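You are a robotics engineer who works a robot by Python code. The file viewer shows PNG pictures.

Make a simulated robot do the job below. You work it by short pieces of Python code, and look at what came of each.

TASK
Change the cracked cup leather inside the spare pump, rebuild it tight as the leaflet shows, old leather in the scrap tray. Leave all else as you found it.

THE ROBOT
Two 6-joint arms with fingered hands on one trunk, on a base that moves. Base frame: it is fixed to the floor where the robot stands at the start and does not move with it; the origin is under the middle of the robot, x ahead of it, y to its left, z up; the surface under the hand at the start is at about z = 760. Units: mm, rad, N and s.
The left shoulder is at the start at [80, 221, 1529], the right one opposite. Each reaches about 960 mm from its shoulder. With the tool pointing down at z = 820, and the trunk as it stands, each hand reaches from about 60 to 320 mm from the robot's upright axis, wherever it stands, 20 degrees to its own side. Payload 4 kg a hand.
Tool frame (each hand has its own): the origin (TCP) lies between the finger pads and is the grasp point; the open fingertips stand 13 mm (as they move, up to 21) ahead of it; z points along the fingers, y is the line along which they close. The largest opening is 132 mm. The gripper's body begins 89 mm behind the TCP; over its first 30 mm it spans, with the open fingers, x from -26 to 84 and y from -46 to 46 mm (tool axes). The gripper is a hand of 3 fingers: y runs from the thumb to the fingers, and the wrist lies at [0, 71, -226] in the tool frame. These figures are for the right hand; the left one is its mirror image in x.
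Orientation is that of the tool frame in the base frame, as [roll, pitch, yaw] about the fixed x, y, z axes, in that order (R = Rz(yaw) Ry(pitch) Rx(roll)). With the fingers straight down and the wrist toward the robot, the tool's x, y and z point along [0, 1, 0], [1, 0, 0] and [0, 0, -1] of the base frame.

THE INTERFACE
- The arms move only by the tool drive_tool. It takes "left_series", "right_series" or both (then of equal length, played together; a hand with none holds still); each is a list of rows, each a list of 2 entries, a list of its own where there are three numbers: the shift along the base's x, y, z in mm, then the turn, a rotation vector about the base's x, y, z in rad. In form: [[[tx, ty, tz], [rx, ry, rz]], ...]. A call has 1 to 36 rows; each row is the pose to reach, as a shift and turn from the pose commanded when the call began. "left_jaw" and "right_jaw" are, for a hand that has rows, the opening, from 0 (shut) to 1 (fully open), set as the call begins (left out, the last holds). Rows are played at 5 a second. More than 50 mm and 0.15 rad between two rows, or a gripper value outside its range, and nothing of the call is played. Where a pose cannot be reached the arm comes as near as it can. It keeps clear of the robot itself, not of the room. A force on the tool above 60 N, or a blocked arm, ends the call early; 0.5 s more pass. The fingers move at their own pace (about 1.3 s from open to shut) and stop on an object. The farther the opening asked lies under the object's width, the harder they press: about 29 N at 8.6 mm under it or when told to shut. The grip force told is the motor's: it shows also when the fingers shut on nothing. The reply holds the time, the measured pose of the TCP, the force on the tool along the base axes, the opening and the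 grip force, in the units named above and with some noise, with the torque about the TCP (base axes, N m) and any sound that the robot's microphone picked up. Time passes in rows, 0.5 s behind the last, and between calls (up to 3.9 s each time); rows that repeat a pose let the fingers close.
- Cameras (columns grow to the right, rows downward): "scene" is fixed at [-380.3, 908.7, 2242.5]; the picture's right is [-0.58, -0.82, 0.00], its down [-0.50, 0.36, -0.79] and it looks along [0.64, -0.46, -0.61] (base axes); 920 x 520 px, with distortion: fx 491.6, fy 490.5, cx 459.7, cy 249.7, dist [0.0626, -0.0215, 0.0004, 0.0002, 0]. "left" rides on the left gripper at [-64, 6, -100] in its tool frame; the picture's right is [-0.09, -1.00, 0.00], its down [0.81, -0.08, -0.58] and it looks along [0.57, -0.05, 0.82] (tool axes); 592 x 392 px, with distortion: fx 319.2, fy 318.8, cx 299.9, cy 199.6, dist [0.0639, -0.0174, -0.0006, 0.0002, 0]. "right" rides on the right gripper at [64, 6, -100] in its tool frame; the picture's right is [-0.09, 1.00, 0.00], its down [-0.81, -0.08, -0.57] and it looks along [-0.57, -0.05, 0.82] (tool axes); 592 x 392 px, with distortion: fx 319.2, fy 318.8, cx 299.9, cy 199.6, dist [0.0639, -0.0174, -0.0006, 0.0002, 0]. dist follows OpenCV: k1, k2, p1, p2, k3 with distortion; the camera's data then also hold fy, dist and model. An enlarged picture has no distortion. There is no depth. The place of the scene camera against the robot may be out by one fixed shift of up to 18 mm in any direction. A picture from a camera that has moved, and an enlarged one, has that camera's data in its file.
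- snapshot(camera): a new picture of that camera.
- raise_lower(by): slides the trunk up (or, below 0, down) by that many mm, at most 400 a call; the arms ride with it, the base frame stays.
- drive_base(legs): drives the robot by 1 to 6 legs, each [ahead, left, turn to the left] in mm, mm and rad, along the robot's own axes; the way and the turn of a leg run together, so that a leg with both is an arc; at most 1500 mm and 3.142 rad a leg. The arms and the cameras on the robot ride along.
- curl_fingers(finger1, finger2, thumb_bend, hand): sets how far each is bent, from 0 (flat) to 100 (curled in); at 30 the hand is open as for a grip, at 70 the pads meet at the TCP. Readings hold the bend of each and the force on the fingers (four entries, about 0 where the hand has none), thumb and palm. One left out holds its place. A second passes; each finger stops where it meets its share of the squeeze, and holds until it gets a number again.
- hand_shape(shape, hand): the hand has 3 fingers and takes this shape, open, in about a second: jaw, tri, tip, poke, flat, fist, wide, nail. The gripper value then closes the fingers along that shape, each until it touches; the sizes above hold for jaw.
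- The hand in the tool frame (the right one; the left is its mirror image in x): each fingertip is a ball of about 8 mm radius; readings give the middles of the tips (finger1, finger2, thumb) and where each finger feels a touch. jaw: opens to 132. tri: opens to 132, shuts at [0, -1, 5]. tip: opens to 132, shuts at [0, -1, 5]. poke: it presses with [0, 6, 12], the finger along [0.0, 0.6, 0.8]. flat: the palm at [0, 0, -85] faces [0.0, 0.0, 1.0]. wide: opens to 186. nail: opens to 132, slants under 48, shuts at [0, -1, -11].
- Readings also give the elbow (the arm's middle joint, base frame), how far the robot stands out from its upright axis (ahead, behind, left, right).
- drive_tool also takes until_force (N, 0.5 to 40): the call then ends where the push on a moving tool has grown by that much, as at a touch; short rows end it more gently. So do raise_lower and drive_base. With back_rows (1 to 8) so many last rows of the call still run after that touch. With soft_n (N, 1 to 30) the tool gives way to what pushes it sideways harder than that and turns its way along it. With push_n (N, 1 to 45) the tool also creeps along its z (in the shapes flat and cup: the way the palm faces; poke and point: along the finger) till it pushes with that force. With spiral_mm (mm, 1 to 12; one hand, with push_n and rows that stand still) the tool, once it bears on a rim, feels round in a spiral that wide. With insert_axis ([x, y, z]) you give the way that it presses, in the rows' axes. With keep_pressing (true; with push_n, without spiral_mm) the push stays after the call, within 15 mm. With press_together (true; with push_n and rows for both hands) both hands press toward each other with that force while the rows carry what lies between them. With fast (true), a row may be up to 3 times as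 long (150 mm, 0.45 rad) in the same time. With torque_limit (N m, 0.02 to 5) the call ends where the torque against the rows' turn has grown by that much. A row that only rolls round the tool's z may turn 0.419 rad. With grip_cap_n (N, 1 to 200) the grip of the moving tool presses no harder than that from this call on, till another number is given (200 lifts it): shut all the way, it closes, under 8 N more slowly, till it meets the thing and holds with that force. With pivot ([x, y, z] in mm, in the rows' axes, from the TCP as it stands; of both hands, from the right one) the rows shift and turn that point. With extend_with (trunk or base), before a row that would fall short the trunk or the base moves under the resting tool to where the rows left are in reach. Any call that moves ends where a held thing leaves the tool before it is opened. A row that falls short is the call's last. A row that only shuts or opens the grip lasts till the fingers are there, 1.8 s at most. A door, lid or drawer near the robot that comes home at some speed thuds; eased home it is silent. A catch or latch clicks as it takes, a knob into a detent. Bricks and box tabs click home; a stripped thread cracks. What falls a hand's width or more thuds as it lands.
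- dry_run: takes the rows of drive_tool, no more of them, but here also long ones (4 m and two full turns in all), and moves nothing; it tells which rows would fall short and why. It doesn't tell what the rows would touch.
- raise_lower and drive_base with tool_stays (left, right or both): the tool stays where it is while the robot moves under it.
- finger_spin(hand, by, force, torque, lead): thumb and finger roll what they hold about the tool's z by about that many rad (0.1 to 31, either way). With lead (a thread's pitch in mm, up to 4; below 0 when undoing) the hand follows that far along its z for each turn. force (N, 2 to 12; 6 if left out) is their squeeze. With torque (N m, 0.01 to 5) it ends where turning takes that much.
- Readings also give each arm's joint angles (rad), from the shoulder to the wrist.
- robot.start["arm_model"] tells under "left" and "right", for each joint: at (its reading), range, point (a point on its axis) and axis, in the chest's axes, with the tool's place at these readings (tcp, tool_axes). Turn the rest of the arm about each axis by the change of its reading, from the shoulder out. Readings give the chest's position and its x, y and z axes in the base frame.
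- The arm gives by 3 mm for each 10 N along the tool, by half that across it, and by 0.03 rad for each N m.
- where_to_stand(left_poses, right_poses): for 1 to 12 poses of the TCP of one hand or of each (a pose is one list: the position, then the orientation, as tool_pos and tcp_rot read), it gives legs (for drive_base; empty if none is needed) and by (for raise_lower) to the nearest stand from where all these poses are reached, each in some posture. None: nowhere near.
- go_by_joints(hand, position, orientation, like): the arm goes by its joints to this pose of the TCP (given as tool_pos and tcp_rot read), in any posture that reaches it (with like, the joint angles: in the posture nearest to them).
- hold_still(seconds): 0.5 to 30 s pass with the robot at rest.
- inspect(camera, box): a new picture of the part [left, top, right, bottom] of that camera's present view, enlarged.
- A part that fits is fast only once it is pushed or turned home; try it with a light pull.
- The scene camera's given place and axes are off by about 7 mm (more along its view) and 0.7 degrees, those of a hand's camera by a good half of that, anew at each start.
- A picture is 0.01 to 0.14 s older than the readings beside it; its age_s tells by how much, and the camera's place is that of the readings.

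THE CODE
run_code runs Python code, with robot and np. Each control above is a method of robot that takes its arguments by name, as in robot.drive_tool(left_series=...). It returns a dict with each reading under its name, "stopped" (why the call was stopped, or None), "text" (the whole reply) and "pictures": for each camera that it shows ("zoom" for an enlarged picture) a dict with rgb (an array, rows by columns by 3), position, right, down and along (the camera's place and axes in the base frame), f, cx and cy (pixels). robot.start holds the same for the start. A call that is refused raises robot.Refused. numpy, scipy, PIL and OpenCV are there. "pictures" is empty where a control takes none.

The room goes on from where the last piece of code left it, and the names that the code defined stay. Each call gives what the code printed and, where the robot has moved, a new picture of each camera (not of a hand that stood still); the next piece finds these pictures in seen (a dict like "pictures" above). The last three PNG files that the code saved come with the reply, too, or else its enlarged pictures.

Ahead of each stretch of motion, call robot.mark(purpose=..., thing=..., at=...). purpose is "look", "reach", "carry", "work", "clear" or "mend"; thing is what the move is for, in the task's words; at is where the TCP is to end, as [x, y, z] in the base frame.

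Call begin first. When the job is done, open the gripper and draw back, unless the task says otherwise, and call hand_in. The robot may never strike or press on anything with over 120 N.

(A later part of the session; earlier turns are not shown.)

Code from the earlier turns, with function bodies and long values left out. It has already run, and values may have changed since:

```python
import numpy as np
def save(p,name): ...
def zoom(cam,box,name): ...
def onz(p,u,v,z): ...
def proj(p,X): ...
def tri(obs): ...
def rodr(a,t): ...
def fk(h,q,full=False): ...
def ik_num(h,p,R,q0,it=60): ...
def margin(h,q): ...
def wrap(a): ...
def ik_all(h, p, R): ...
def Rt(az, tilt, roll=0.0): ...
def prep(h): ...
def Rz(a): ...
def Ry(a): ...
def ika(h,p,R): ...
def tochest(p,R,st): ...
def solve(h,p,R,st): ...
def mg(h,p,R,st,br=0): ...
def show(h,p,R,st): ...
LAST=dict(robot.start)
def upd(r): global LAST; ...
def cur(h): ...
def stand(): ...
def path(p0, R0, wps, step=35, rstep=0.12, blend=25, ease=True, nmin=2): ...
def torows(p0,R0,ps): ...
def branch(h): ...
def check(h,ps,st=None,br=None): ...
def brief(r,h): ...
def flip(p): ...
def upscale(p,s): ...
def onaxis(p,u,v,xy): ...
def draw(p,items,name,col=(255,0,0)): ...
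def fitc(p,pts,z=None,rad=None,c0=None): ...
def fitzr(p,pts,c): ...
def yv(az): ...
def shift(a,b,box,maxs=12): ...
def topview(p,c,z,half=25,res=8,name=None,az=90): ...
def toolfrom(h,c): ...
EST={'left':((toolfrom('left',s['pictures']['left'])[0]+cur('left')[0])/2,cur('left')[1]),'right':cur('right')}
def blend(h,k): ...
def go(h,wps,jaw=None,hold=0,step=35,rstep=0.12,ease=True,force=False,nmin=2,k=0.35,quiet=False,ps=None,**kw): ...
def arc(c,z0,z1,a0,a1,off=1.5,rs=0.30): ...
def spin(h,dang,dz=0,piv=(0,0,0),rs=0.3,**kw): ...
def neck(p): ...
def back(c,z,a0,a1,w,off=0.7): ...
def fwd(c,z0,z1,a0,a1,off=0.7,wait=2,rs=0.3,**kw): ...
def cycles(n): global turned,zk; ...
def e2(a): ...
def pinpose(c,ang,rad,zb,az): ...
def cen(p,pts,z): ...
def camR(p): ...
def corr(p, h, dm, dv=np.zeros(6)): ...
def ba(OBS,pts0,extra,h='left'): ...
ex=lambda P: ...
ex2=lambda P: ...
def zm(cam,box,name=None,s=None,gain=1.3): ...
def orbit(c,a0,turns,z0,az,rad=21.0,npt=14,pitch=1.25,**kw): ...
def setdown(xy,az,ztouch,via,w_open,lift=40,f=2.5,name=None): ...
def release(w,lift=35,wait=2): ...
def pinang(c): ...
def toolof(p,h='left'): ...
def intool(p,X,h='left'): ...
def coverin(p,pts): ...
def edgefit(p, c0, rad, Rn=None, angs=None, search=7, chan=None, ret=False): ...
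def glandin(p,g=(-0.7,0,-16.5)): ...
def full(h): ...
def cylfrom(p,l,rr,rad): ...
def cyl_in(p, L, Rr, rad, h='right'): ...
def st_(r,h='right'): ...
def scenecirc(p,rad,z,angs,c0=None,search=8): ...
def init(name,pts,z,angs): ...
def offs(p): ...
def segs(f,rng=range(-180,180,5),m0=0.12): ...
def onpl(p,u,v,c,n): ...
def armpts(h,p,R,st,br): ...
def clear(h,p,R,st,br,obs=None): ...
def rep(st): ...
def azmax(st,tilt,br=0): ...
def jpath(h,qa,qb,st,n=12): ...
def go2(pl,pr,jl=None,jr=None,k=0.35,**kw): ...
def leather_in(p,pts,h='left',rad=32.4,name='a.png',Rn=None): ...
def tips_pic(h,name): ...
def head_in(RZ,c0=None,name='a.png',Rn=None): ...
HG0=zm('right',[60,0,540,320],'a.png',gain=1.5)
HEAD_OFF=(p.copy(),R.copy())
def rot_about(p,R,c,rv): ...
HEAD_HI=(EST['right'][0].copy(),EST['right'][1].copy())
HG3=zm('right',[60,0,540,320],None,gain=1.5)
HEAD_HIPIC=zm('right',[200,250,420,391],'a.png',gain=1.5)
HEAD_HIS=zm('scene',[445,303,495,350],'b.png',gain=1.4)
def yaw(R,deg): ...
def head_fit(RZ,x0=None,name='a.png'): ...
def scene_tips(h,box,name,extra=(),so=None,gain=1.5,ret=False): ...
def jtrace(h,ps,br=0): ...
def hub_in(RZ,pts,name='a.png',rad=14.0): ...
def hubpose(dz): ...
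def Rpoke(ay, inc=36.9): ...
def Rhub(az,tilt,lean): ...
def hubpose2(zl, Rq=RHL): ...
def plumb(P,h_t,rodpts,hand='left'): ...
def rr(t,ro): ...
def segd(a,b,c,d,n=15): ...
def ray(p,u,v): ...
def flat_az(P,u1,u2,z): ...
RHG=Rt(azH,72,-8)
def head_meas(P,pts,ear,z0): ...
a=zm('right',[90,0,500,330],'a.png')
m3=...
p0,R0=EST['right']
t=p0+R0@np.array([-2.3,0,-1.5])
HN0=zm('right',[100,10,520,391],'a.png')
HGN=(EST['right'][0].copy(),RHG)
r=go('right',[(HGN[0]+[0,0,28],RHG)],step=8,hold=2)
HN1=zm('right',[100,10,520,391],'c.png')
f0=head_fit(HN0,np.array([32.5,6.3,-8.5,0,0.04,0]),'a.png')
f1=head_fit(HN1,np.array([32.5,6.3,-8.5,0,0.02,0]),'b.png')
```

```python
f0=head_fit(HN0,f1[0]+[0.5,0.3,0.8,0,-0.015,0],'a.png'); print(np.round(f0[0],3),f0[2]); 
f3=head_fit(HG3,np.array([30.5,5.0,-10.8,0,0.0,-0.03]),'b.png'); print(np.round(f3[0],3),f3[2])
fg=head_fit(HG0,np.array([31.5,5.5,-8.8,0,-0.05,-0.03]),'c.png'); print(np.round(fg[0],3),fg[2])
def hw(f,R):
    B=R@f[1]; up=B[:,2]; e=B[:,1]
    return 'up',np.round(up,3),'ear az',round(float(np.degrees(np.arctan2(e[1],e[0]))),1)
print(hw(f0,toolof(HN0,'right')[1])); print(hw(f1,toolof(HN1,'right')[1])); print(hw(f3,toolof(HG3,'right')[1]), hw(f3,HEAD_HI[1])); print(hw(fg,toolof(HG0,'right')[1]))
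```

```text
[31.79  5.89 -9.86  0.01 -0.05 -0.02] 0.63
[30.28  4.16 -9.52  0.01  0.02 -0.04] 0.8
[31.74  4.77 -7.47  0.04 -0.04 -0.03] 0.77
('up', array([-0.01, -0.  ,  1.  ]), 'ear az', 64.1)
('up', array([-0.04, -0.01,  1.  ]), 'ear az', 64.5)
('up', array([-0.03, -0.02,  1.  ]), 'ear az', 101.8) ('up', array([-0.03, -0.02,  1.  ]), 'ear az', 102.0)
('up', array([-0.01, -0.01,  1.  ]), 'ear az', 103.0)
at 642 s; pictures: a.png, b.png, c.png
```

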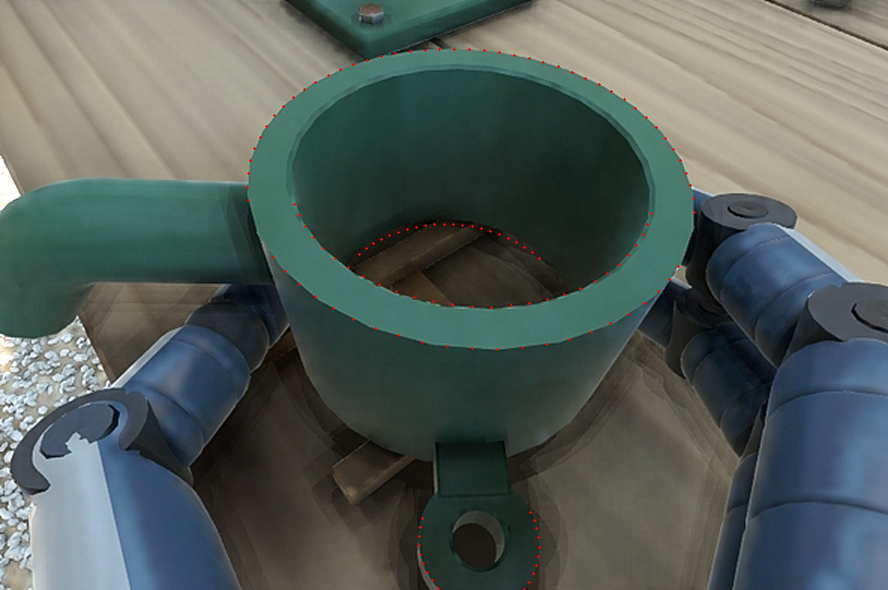

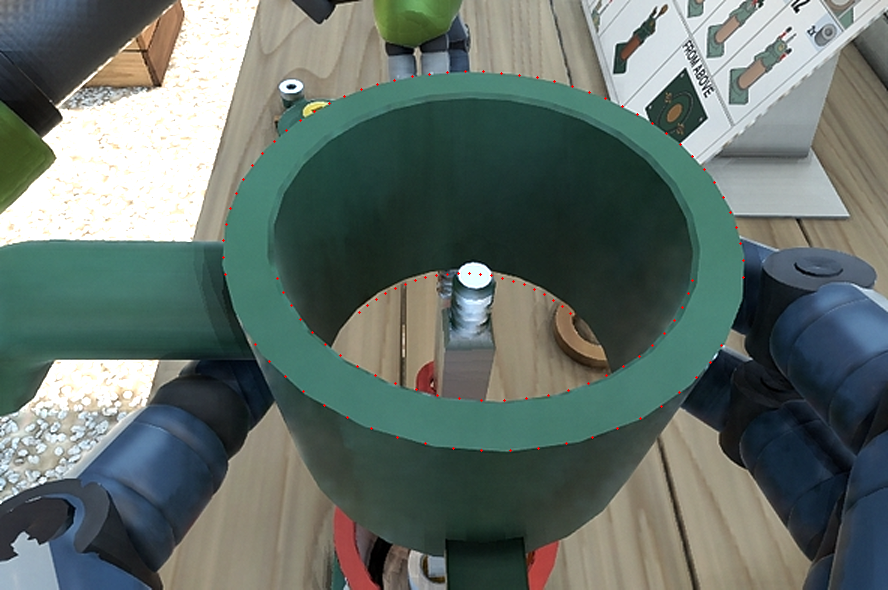

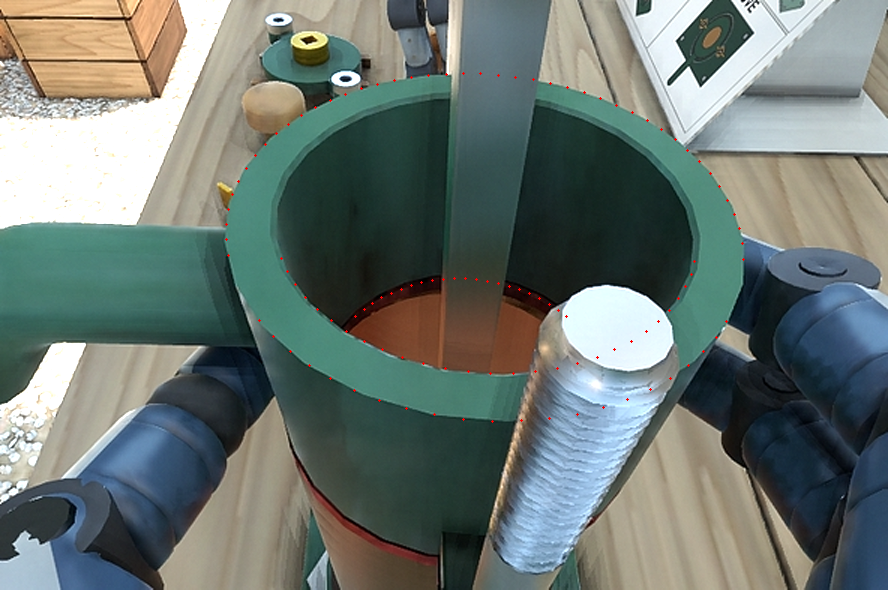

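```python
from scipy.spatial.transform import Rotation as Rot
R_0=toolof(HN0,'right')[1]; R_1=toolof(HN1,'right')[1]
u0=R_0@f0[1][:,2]; u1=R_1@f1[1][:,2]; print(np.round(u0,4).tolist(),np.round(u1,4).tolist())
lev=Rot.from_rotvec(np.cross(u1,u0)).as_matrix()
Rlev=lev@RHG
e=(Rlev@f1[1])[:,1]; az1=np.degrees(np.arctan2(e[1],e[0])); print(az1)
RHP=yaw(Rlev,101.9-az1); print(np.round(RHP,3).tolist(), np.round(HEAD_HI[1],3).tolist())
bot=lambda f: f[0][:3]+f[1]@np.array([0,0,-51.5])
Bw=HEAD_HI[0]+HEAD_HI[1]@bot(f3); print('old bottom',Bw, 'seated',HEAD_OFF[0]+HEAD_OFF[1]@bot(fg))
HHI=Bw-RHP@bot(f1); print('TCP',HHI)
wps=[(np.array([492,-45,930.]),yaw(Rlev,4)),(np.array([520,30,1075.]),yaw(Rlev,18)),(np.r_[HHI[:2]+[-3,-25],1096.],yaw(RHP,-3)),(np.r_[HHI[:2],1088.],RHP),(np.r_[HHI[:2],1040.],RHP)]
pr=path(*EST['right'],wps,step=24,rstep=0.08)
print(len(pr),np.round(check('right',pr),2))
for p,R in pr:
    Bc=p+R@bot(f1); ear=Bc+R@f1[1]@np.array([0,58,0]); print(np.round(Bc),np.round(ear), end=' | ')
d=robot.dry_run(right_series=torows(*EST['right'],pr))['text']; print(d)
```

```text
[-0.0103, -0.0007, 0.9999] [-0.0357, -0.0061, 0.9993]
64.42763444692817
[[-0.165, 0.976, -0.141], [0.302, 0.186, 0.935], [0.939, 0.112, -0.325]] [[-0.194, 0.972, -0.131], [0.341, 0.191, 0.921], [0.92, 0.134, -0.368]]
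old bottom [ 567.24  189.49 1012.4 ] seated [568.11 189.52 918.13]
TCP [ 565.62  188.09 1030.78]
22 [0.63 0.59 0.55 0.51 0.47 0.44 0.41 0.37 0.34 0.3  0.27 0.23 0.21 0.2  0.19 0.17 0.16 0.14 0.14 0.14 0.16 0.17]
[491. -52. 806.] [515.   1. 807.] | [491. -50. 829.] [515.   3. 831.] | [492. -49. 853.] [515.   5. 854.] | [493. -47. 877.] [515.   6. 878.] | [494. -45. 901.] [515.   8. 901.] | [496. -39. 923.] [517.  15. 923.] | [500. -28. 944.] [519.  27. 944.] | [504. -17. 964.] [521.  38. 965.] | [508.  -6. 985.] [523.  50. 986.] | [ 512.    4. 1006.] [ 525.   61. 1007.] | [ 516.   15. 1027.] [ 527.   72. 1027.] | [ 520.   26. 1048.] [ 529.   83. 1048.] | [ 526.   44. 1059.] [ 532.  101. 1059.] | [ 533.   66. 1062.] [ 536.  124. 1063.] | [ 540.   89. 1066.] [ 541.  147. 1066.] | [ 547.  111. 1069.] [ 545.  169. 1070.] | [ 555.  134. 1073.] [ 549.  191. 1073.] | [ 562.  156. 1076.] [ 554.  214. 1077.] | [ 566.  179. 1073.] [ 555.  236. 1074.] | [ 567.  189. 1057.] [ 555.  246. 1058.] | [ 567.  189. 1034.] [ 555.  246. 1034.] | [ 567.  189. 1022.] [ 555.  246. 1022.] | every row is in reach
right fingertips at the last pose, as now bent (base frame): [[607.0, 206.0, 1055.0], [611.0, 198.0, 1033.0], [519.0, 183.0, 1034.0]]
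at 642 s; pictures: scene
```

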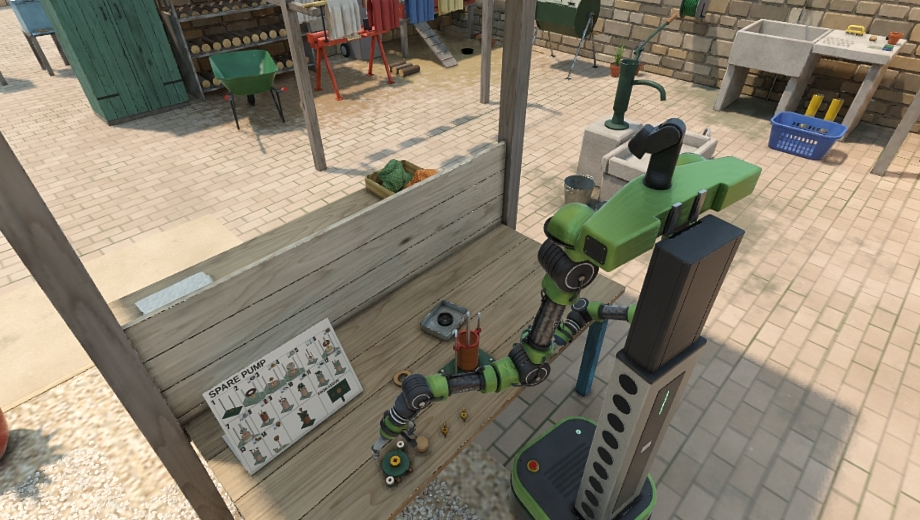

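```python
r=go('right',None,ps=list(pr)+[pr[-1]])
a=zm('right',[200,250,420,391],'a.png')
b=zm('scene',[445,303,495,350],'b.png')
HN2=zm('right',[100,10,520,391],'c.png')
f2=head_fit(HN2,f1[0],'c.png'); print(np.round(f2[0],3),np.round(f1[0],3))
```

```text
rows 23 margin 0.14 err [0.78 1.31 1.8 ] [ 5. -7.  5.]
t 647.0 stop None | pos [ 566.4  189.4 1041.8] x [-0.17  0.3   0.94] z [-0.14  0.94 -0.32] F [-0.7, -0.1, -8.0] T [0.04, -0.21, -0.02] w 74.9 gf 21.8 ff [10.6, 10.6, 0.0, 0.1, 23.7, 0.0]
   > right joints allow a turn about the tool's z of: [2.618, -3.142]
[ 30.42   5.35 -10.85   0.02  -0.01  -0.04] [ 31.08   5.49 -10.22   0.01  -0.03  -0.03]
at 647 s; pictures: scene, right, a.png, b.png, c.png
```

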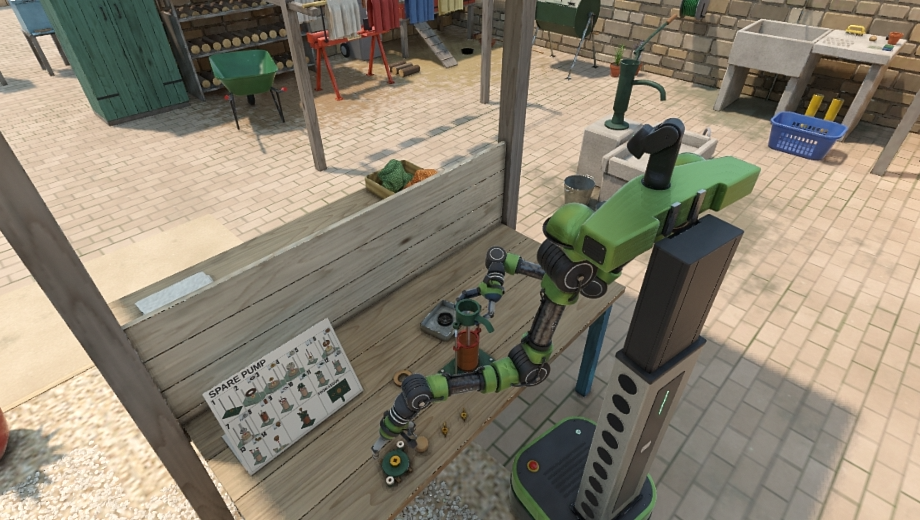

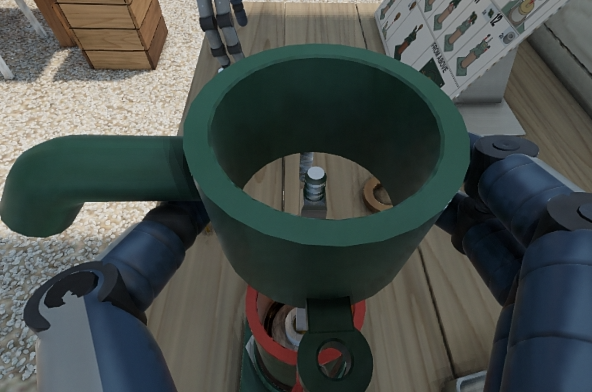

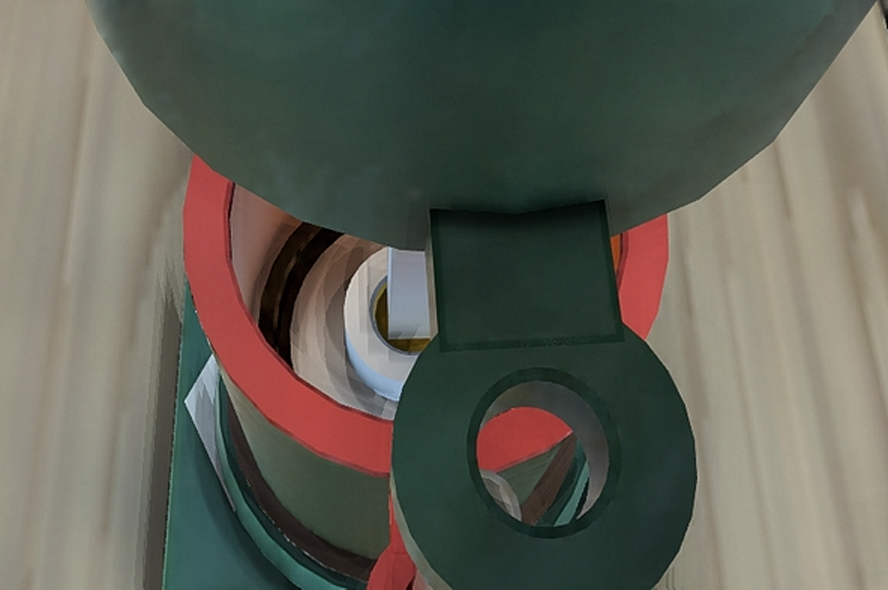

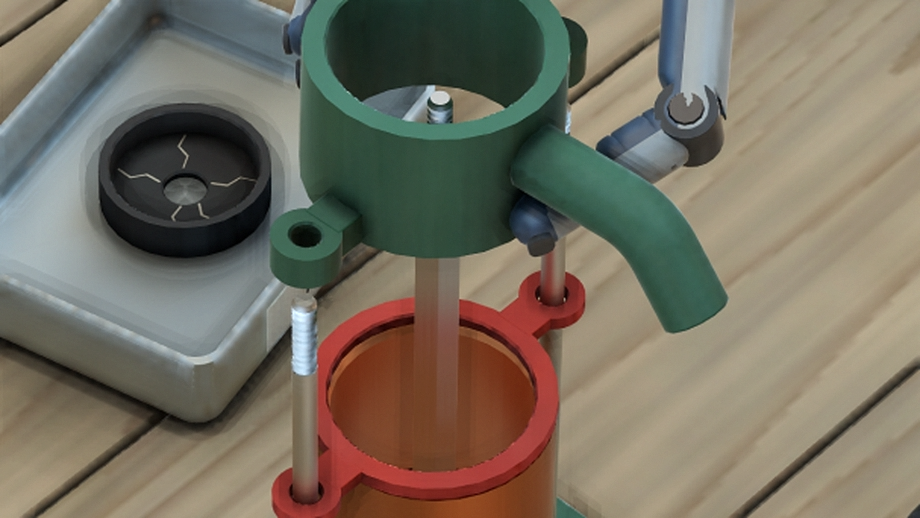

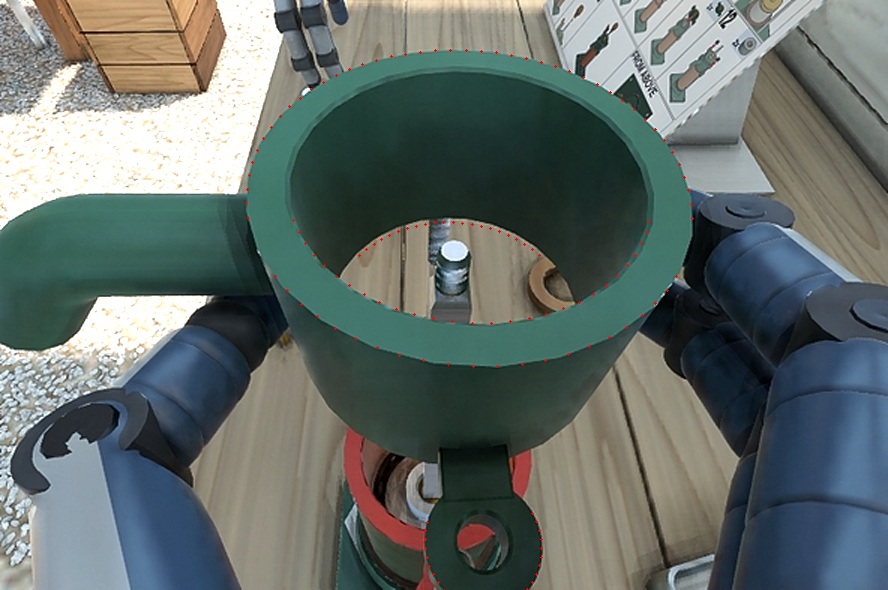

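```python
save(HEAD_HIPIC,'a.png'); save(HEAD_HIS,'b.png')
```

```text
at 647 s; pictures: a.png, b.png
```

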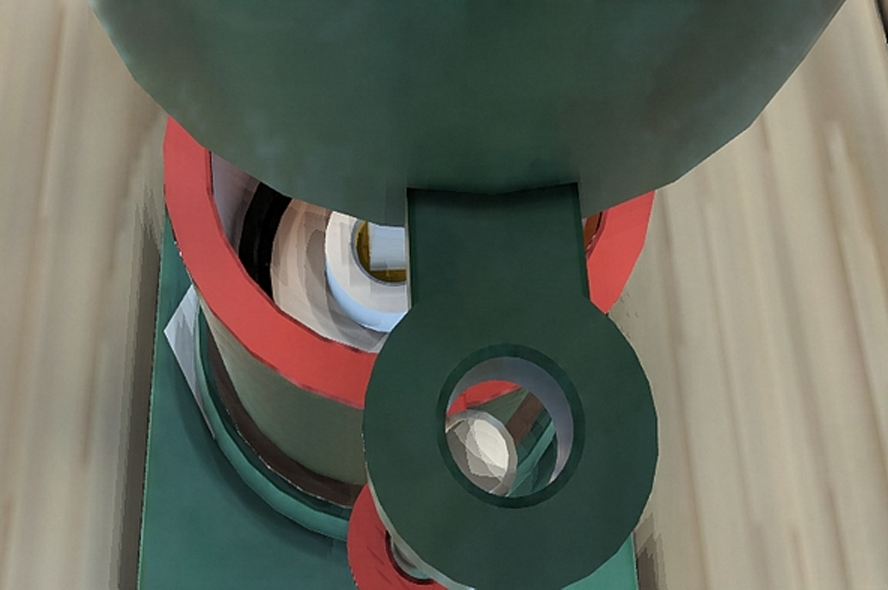

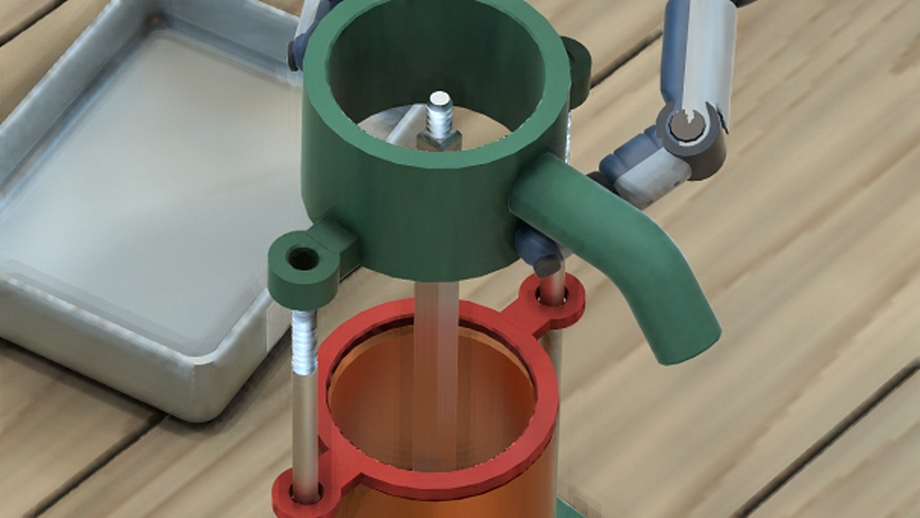

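```python
def ear_off(P,f,hole_uv,rod_uv):
    tp,tR=toolof(P,'right'); B=tR@f[1]; top=tp+tR@f[0][:3]
    Et=top+B@np.array([0,-58,-38.5])
    Ht=np.array(onz(P,*hole_uv,Et[2])); Hb=Ht-13*(B[:,2]-np.array([-0.01,0,0]))
    T=np.array(onz(P,*rod_uv,1006.5+3.0))
    return 'hole',np.round(Hb,1),'rod',np.round(T,1),'off',np.round((T-Hb)[:2],2),'up',np.round(B[:,2],3),'az',round(float(np.degrees(np.arctan2(B[1,1],B[0,1]))),1)
print(ear_off(HEAD_HIPIC,f3,(511,426),(481,449)))
print(ear_off(a,f2,(545,452),(486,506)))
z1=zm('right',[305,335,360,380],'a.png')
z2=zm('scene',[450,315,472,337],'b.png')
```

```text
('hole', array([ 579.8,  136. , 1012.7]), 'rod', array([ 578.8,  136.1, 1009.5]), 'off', array([-0.98,  0.12]), 'up', array([-0.03, -0.02,  1.  ]), 'az', 101.8)
('hole', array([ 580. ,  134.6, 1019.2]), 'rod', array([ 577.7,  133.5, 1009.5]), 'off', array([-2.32, -1.14]), 'up', array([-0.  , -0.04,  1.  ]), 'az', 102.7)
at 647 s; pictures: a.png, b.png
```

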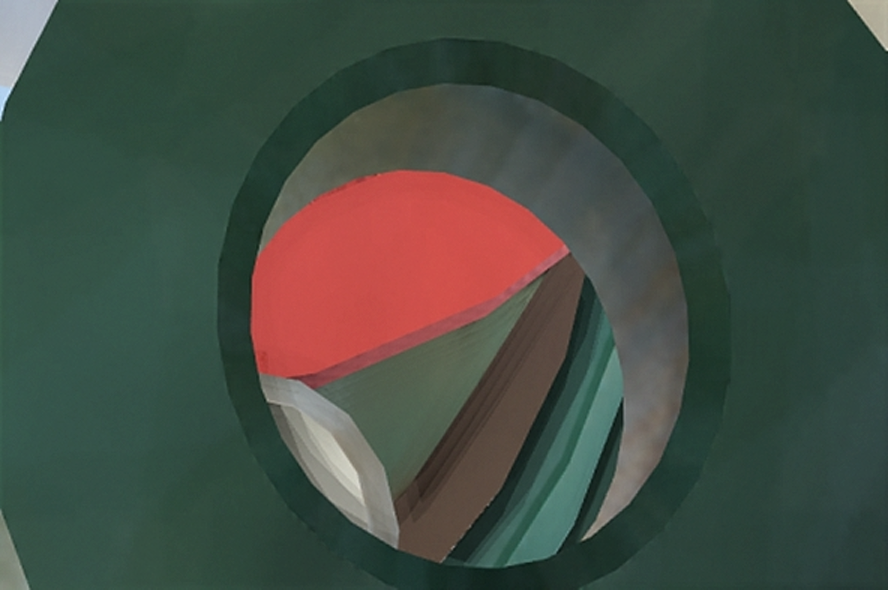

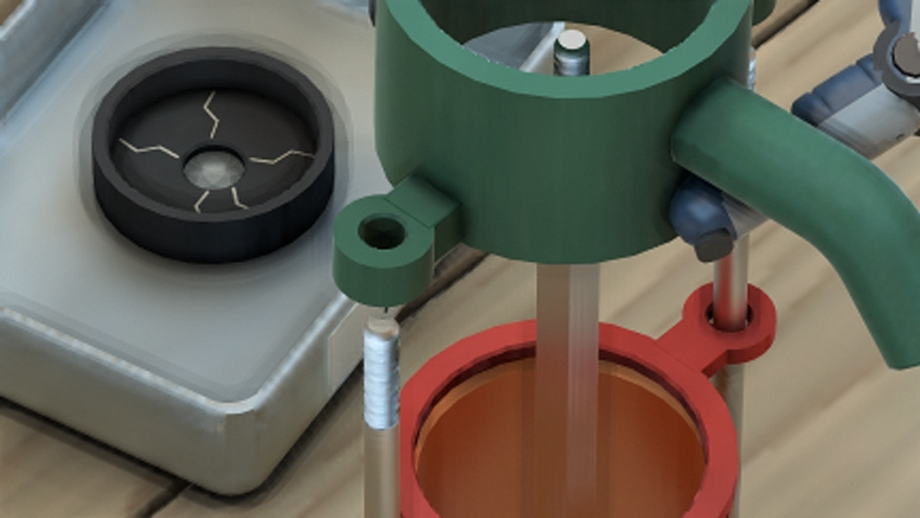

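```python
p0,R0=EST['right']; print(p0)
up2=(toolof(HN2,'right')[1]@f2[1])[:,2]; upg=(toolof(HG0,'right')[1]@fg[1])[:,2]; print(np.round(up2,4).tolist(),np.round(upg,4).tolist())
lv=Rot.from_rotvec(np.cross(up2,np.array([-0.012,-0.012,1.])))
cB=p0+RHP@bot(f2)
Rn=yaw(lv.as_matrix()@RHP,-0.8)
pn=cB+[-0.5,-0.7,-7.5]-Rn@bot(f2); print(pn,np.degrees(lv.as_rotvec()))
RHP=Rn
r=go('right',[(pn,RHP)],step=3,hold=1)
a=zm('right',[305,335,360,380],'a.png')
b=zm('scene',[450,315,472,337],'b.png')
HN3=zm('right',[100,10,520,391],'c.png')
f2=head_fit(HN3,f2[0],'c.png'); print(np.round(f2[0],3))
```

```text
[ 565.89  188.55 1040.63]
[-0.0038, -0.036, 0.9993] [-0.0128, -0.0126, 0.9998]
[ 565.22  188.33 1033.15] [-1.38 -0.47 -0.02]
rows 5 margin 0.17 err [-0.62 -0.53 -0.95] [-4.  3.  1.]
t 649.1 stop None | pos [ 564.6  187.8 1032.2] x [-0.17  0.33  0.93] z [-0.13  0.93 -0.35] F [0.1, -0.6, -8.2] T [0.02, -0.22, 0.01] w 74.9 gf 22.2 ff [10.6, 10.6, 0.0, 0.0, 23.8, 0.0]
   > right joints allow a turn about the tool's z of: [2.618, -3.142]
[ 30.44   5.34 -10.87   0.02  -0.01  -0.04]
at 649 s; pictures: scene, right, a.png, b.png, c.png
```

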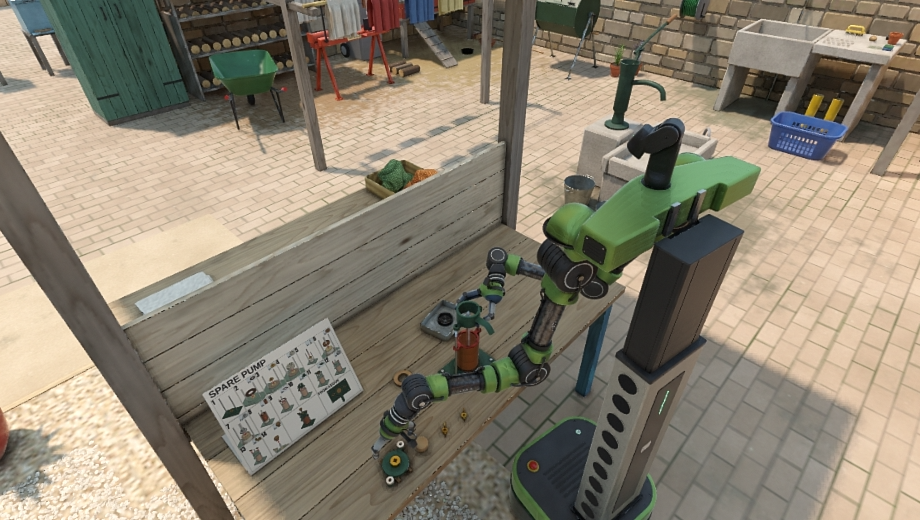

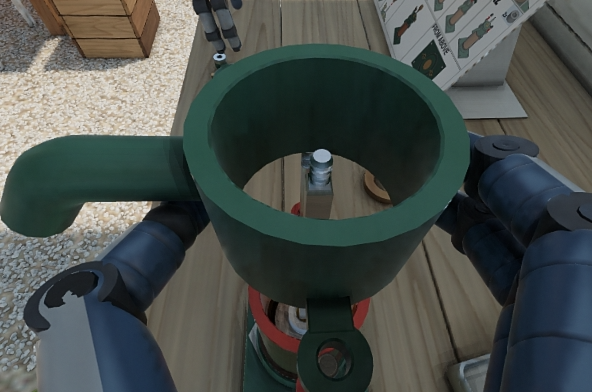

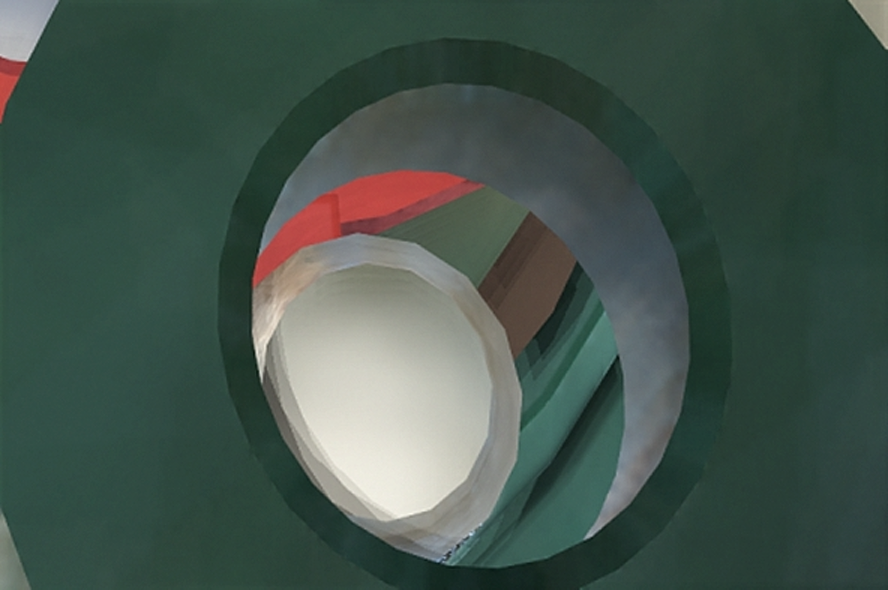

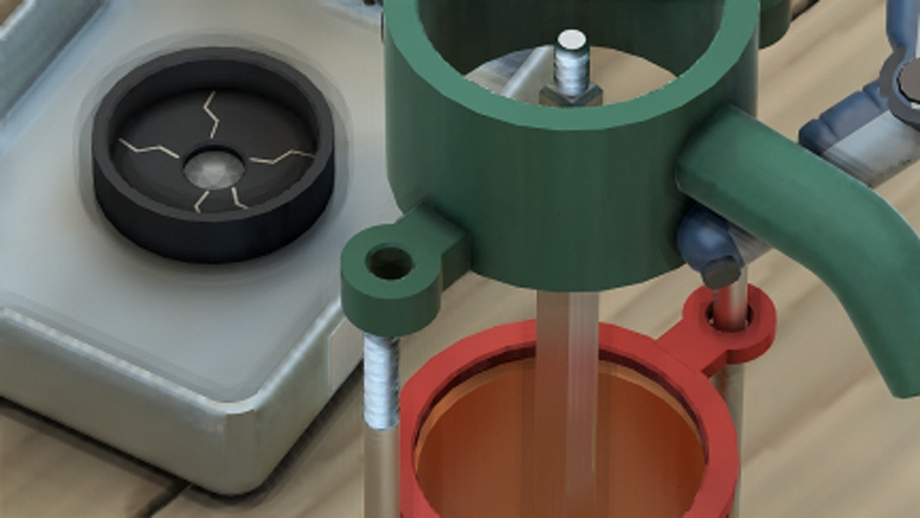

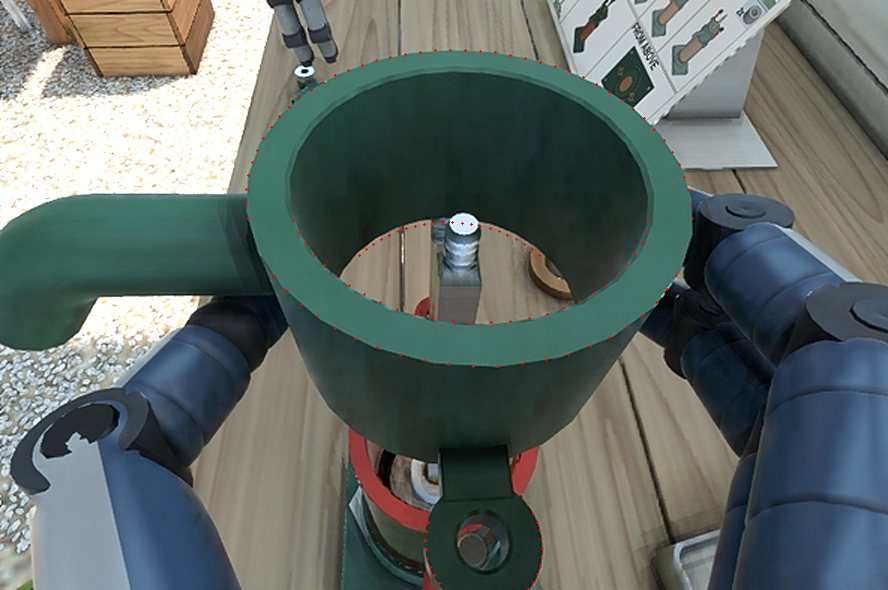

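```python
print(ear_off(a,f2,(472,325),(380,392)))
print(ear_off(HEAD_HIPIC,f3,(511,426),(481,449)))
tp,tR=toolof(HN3,'right'); B=tR@f2[1]; top=tp+tR@f2[0][:3]; print('far ear',top+B@np.array([0,58,-51.5]),'near',top+B@np.array([0,-58,-51.5]))
tp,tR=toolof(HG3,'right'); B=tR@f3[1]; top=tp+tR@f3[0][:3]; print('ref far ear',top+B@np.array([0,58,-51.5]),'near',top+B@np.array([0,-58,-51.5]))
c=zm('scene',[445,303,495,350],'c.png')
for bx in ([265,225,345,300],[300,60,570,180],[560,30,600,110],[520,150,730,370]): print(bx,shift(HEAD_HIS,c,bx))
```

```text
('hole', array([ 577.6,  132.4, 1015. ]), 'rod', array([ 577.4,  133.4, 1009.5]), 'off', array([-0.26,  0.99]), 'up', array([-0.01,  0.  ,  1.  ]), 'az', 101.9)
('hole', array([ 579.8,  136. , 1012.7]), 'rod', array([ 578.8,  136.1, 1009.5]), 'off', array([-0.98,  0.12]), 'up', array([-0.03, -0.02,  1.  ]), 'az', 101.8)
far ear [ 553.9   246.14 1014.73] near [ 577.75  132.62 1014.97]
ref far ear [ 556.58  249.99 1013.81] near [ 580.29  136.45 1012.7 ]
[265, 225, 345, 300] (array([ 7.44, -1.16]), 0.967)
[300, 60, 570, 180] (array([ 2.16, -2.5 ]), 0.915)
[560, 30, 600, 110] (array([ 4.85, -5.13]), 0.973)
[520, 150, 730, 370] (array([ 8.11, -7.13]), 0.873)
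at 649 s; pictures: c.png
```

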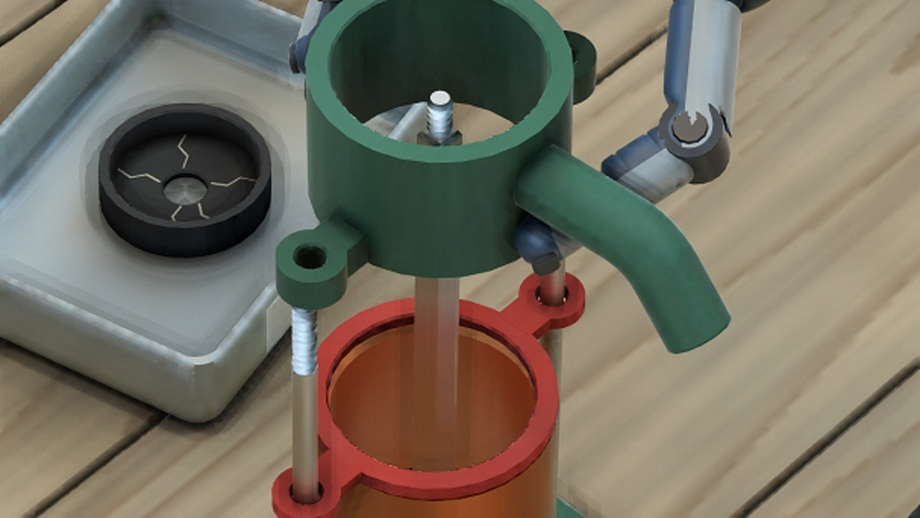

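```python
p0,R0=EST['right']; print(p0)
cB=p0+RHP@bot(f2); Rn=yaw(RHP,-0.6); pn=cB+[0.4,1.4,-1]-Rn@bot(f2); RHP=Rn
ps=[(pn,RHP),(pn+[0,0,-1.5],RHP)]+[(pn+[0,0,-z],RHP) for z in (3.5,6,9,12,16,20,25,30)]
r=go('right',None,ps=ps,until_force=4)
a=zm('right',[280,300,390,391],'a.png')
b=zm('scene',[445,303,495,350],'b.png')
```

```text
[ 565.    188.14 1032.82]
rows 10 margin 0.20 err [-1.89 -0.96 -1.12] [-2.  1.  1.]
t 651.6 stop None | pos [ 563.5  188.6 1000.7] x [-0.16  0.33  0.93] z [-0.12  0.93 -0.35] F [0.8, -0.9, -8.4] T [0.03, -0.22, 0.0] w 74.4 gf 22.4 ff [11.1, 11.4, 0.1, 0.0, 26.1, 0.1]
   > right joints allow a turn about the tool's z of: [2.618, -3.142]
at 652 s; pictures: scene, right, a.png, b.png
```

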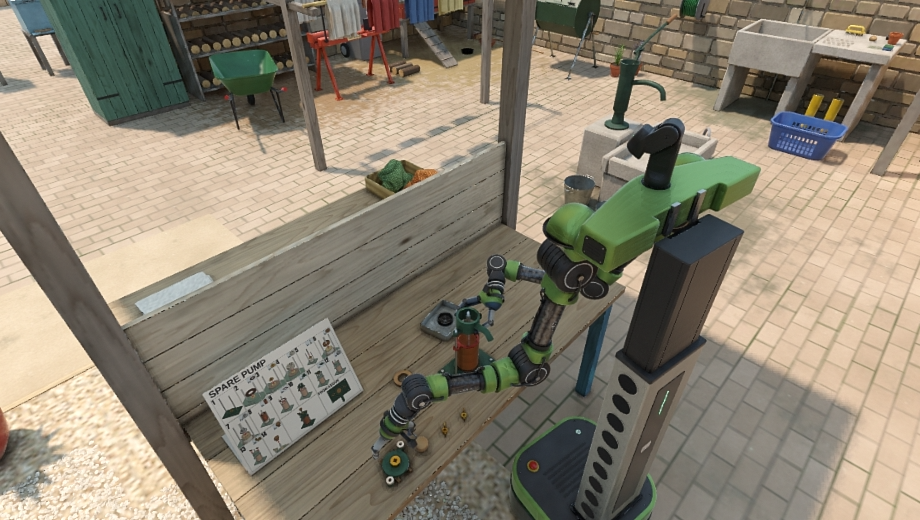

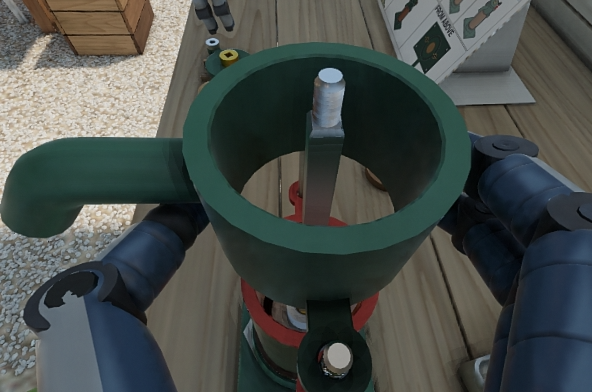

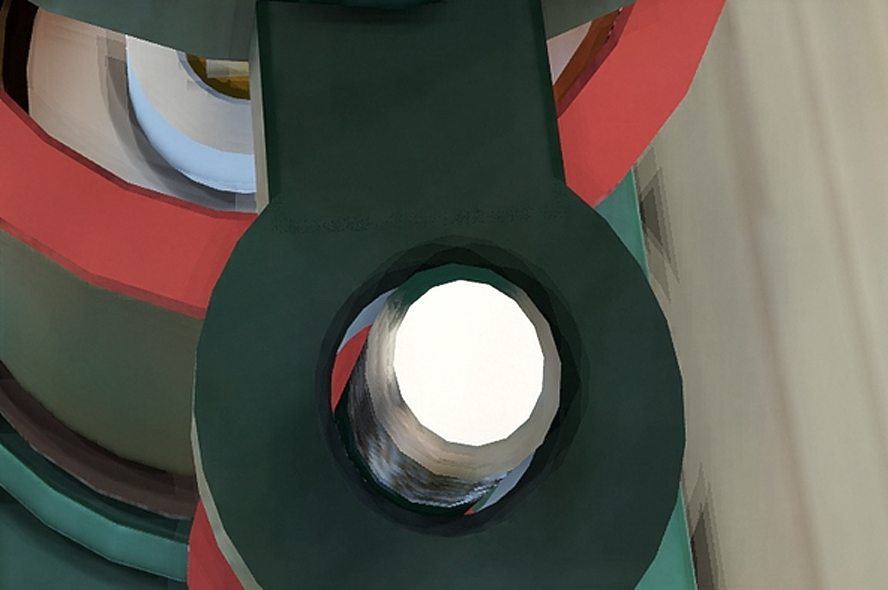

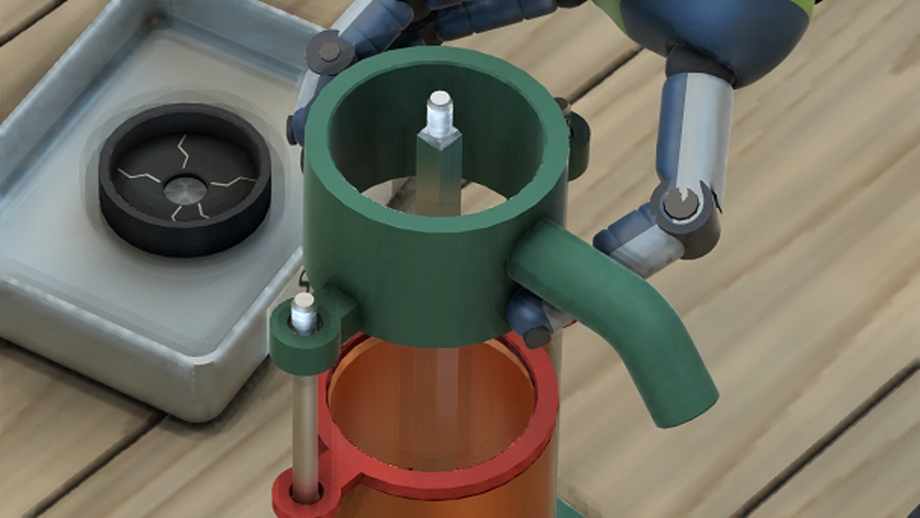

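```python
HN4=zm('right',[100,10,520,391],'c.png')
f4=head_fit(HN4,f2[0]+[-0.3,0,-0.8,0,0.02,0],'c.png'); print(np.round(f4[0],3),f4[2])
up4=(toolof(HN4,'right')[1]@f4[1])[:,2]; print(np.round(up4,4).tolist())
```

```text
[ 29.99   5.42 -12.24   0.02   0.02  -0.04] 0.53
[-0.0024, -0.0353, 0.9994]
at 652 s; pictures: c.png
```

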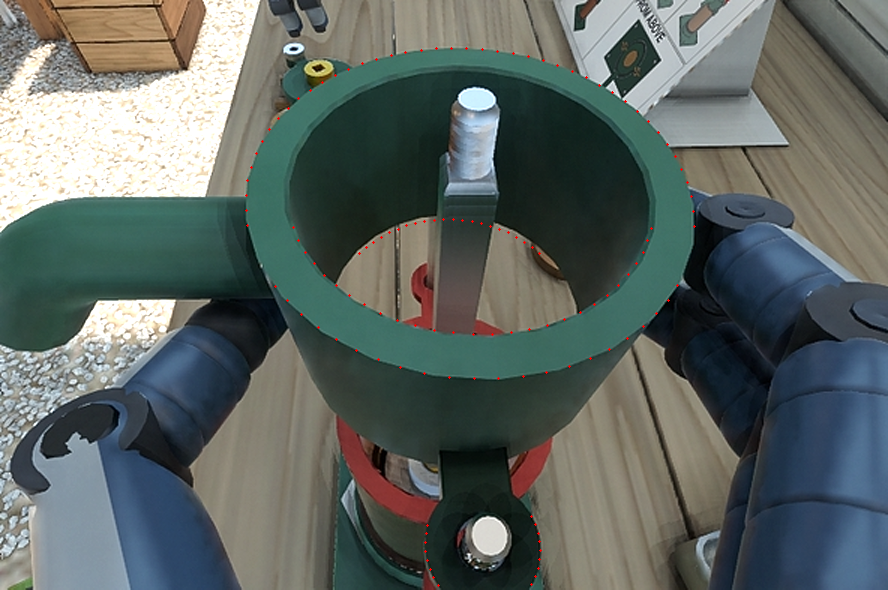

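```python
p0,R0=EST['right']; print(p0)
lv=Rot.from_rotvec(0.75*np.cross(up4,np.array([-0.012,-0.012,1.])))
cB=p0+RHP@bot(f4); Rn=lv.as_matrix()@RHP; pn=cB+[0.3,0,-6]-Rn@bot(f4); RHP=Rn
zs=918.1-(RHP@bot(f4))[2]; print(pn,zs)
r=go('right',[(pn,RHP),(np.r_[pn[:2],zs+7],RHP)],step=9,until_force=6)
if not r['stopped']:
    r=go('right',[(np.r_[EST['right'][0][:2],zs-7],RHP)],step=2.5,until_force=9)
a=zm('right',[100,10,520,391],'a.png')
b=zm('scene',[440,310,500,370],'b.png')
```

```text
[ 564.73  189.23 1001.43]
[564.89 189.55 995.43] 936.780716546321
rows 8 margin 0.23 err [ 0.81 -0.45  0.62] [-3.  2. -1.]
t 654.4 stop None | pos [565.7 189.1 944.4] x [-0.17  0.35  0.92] z [-0.11  0.92 -0.37] F [-0.1, -1.1, -8.2] T [0.0, -0.23, 0.03] w 74.4 gf 22.1 ff [11.1, 11.3, 0.0, 0.1, 27.5, 0.0]
   > right joints allow a turn about the tool's z of: [2.793, -2.967]
rows 7 margin 0.30 err [ 0.52 -0.79  4.72] [ 1.  9. -0.]
t 656.5 stop stopped in row 7 (right hand): the force on the tool changed by as much as was asked; the commanded pose now lies on the row's line, as far along as the tool got | pos [565.7 188.6 934.5] x [-0.16  0.34  0.93] z [-0.12  0.92 -0.36] F [-0.3, 1.4, -2.7] T [0.09, 0.02, -0.03] w 66.9 gf 21.8 ff [10.4, 10.8, 0.0, 0.0, 23.3, 0.0]
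   > right joints allow a turn about the tool's z of: [2.793, -2.967]
   > stopped in row 7 (right hand): the force on the tool changed by as much as was asked; the commanded pose now lies on the row's line, as far along as the tool got
at 657 s; pictures: scene, right, a.png, b.png
```

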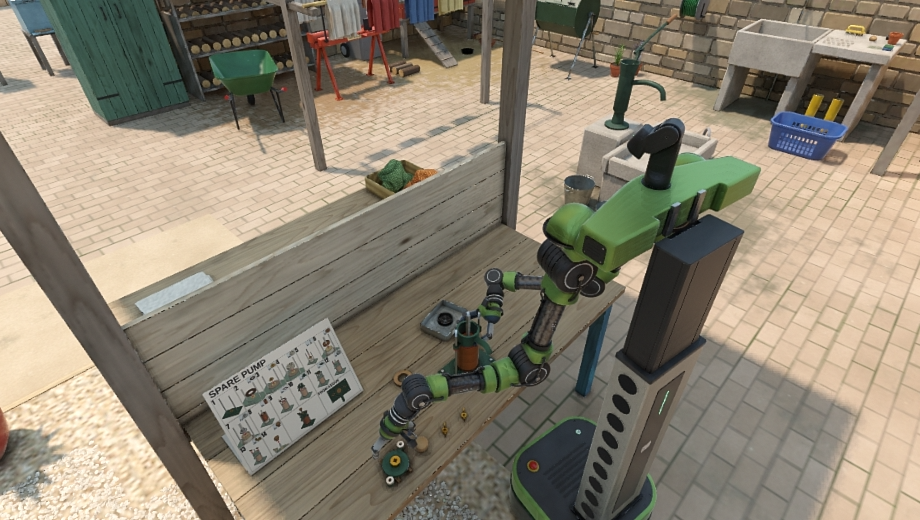

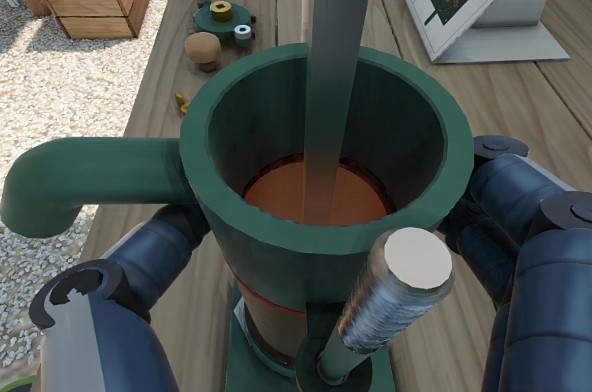

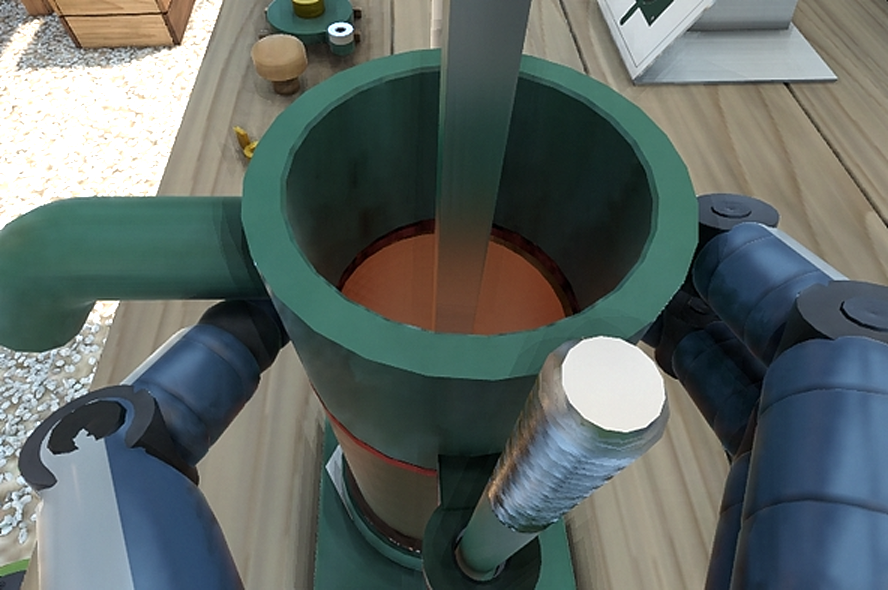

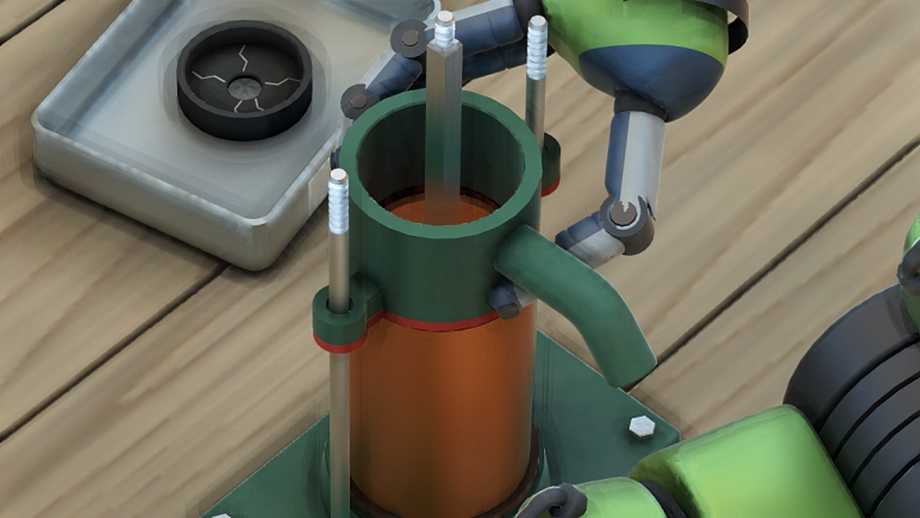

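```python
p0,R0=EST['right']
azp=np.degrees(np.arctan2(R0[1,2],R0[0,2])); dp=np.array([np.cos(np.radians(azp)),np.sin(np.radians(azp)),0])
RPK=Rt(68,86,0); PK2=np.array([647,-130,890.])
wps=[(p0-50*dp+[0,0,-1],R0),(p0-115*dp+[0,0,0],Rt(azp-2,71,-7)),(np.array([622,-40,912.]),Rt(80,79,-3)),(PK2,RPK)]
pr=path(p0,R0,wps,step=26,rstep=0.1)
print(len(pr),np.round(check('right',pr),2))
d=robot.dry_run(right_series=torows(*EST['right'],pr))['text']; print(d)
if 'every row' in d:
    robot.mark(purpose='clear', thing='head', at=list(PK2))
    r=go('right',None,ps=[(p0+[0,0,-1.0],R0)]*4+list(pr),jaw=96/132)
    a=zm('right',[60,0,330,230],'a.png')
    b=zm('scene',[440,310,500,370],'b.png')
```

```text
14 [0.28 0.23 0.19 0.15 0.11 0.12 0.12 0.12 0.12 0.11 0.11 0.1  0.09 0.09]
every row is in reach
right fingertips at the last pose, as now bent (base frame): [[688.0, -140.0, 901.0], [687.0, -142.0, 877.0], [608.0, -111.0, 889.0]]
rows 18 margin 0.09 err [-0.8  1.2 -2.2] [-4. -7. -5.]
t 661.3 stop None | pos [ 646.2 -128.8  887.8] x [0.02 0.07 1.  ] z [ 0.38  0.92 -0.07] F [0.0, 0.5, 0.3] T [-0.02, -0.03, 0.02] w 95.1 gf 0.0 ff [0.0, 0.1, 0.0, 0.0, 0.1, 0.0]
   > right joints allow a turn about the tool's z of: [3.316, -2.618]
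at 661 s; pictures: scene, right, a.png, b.png
```

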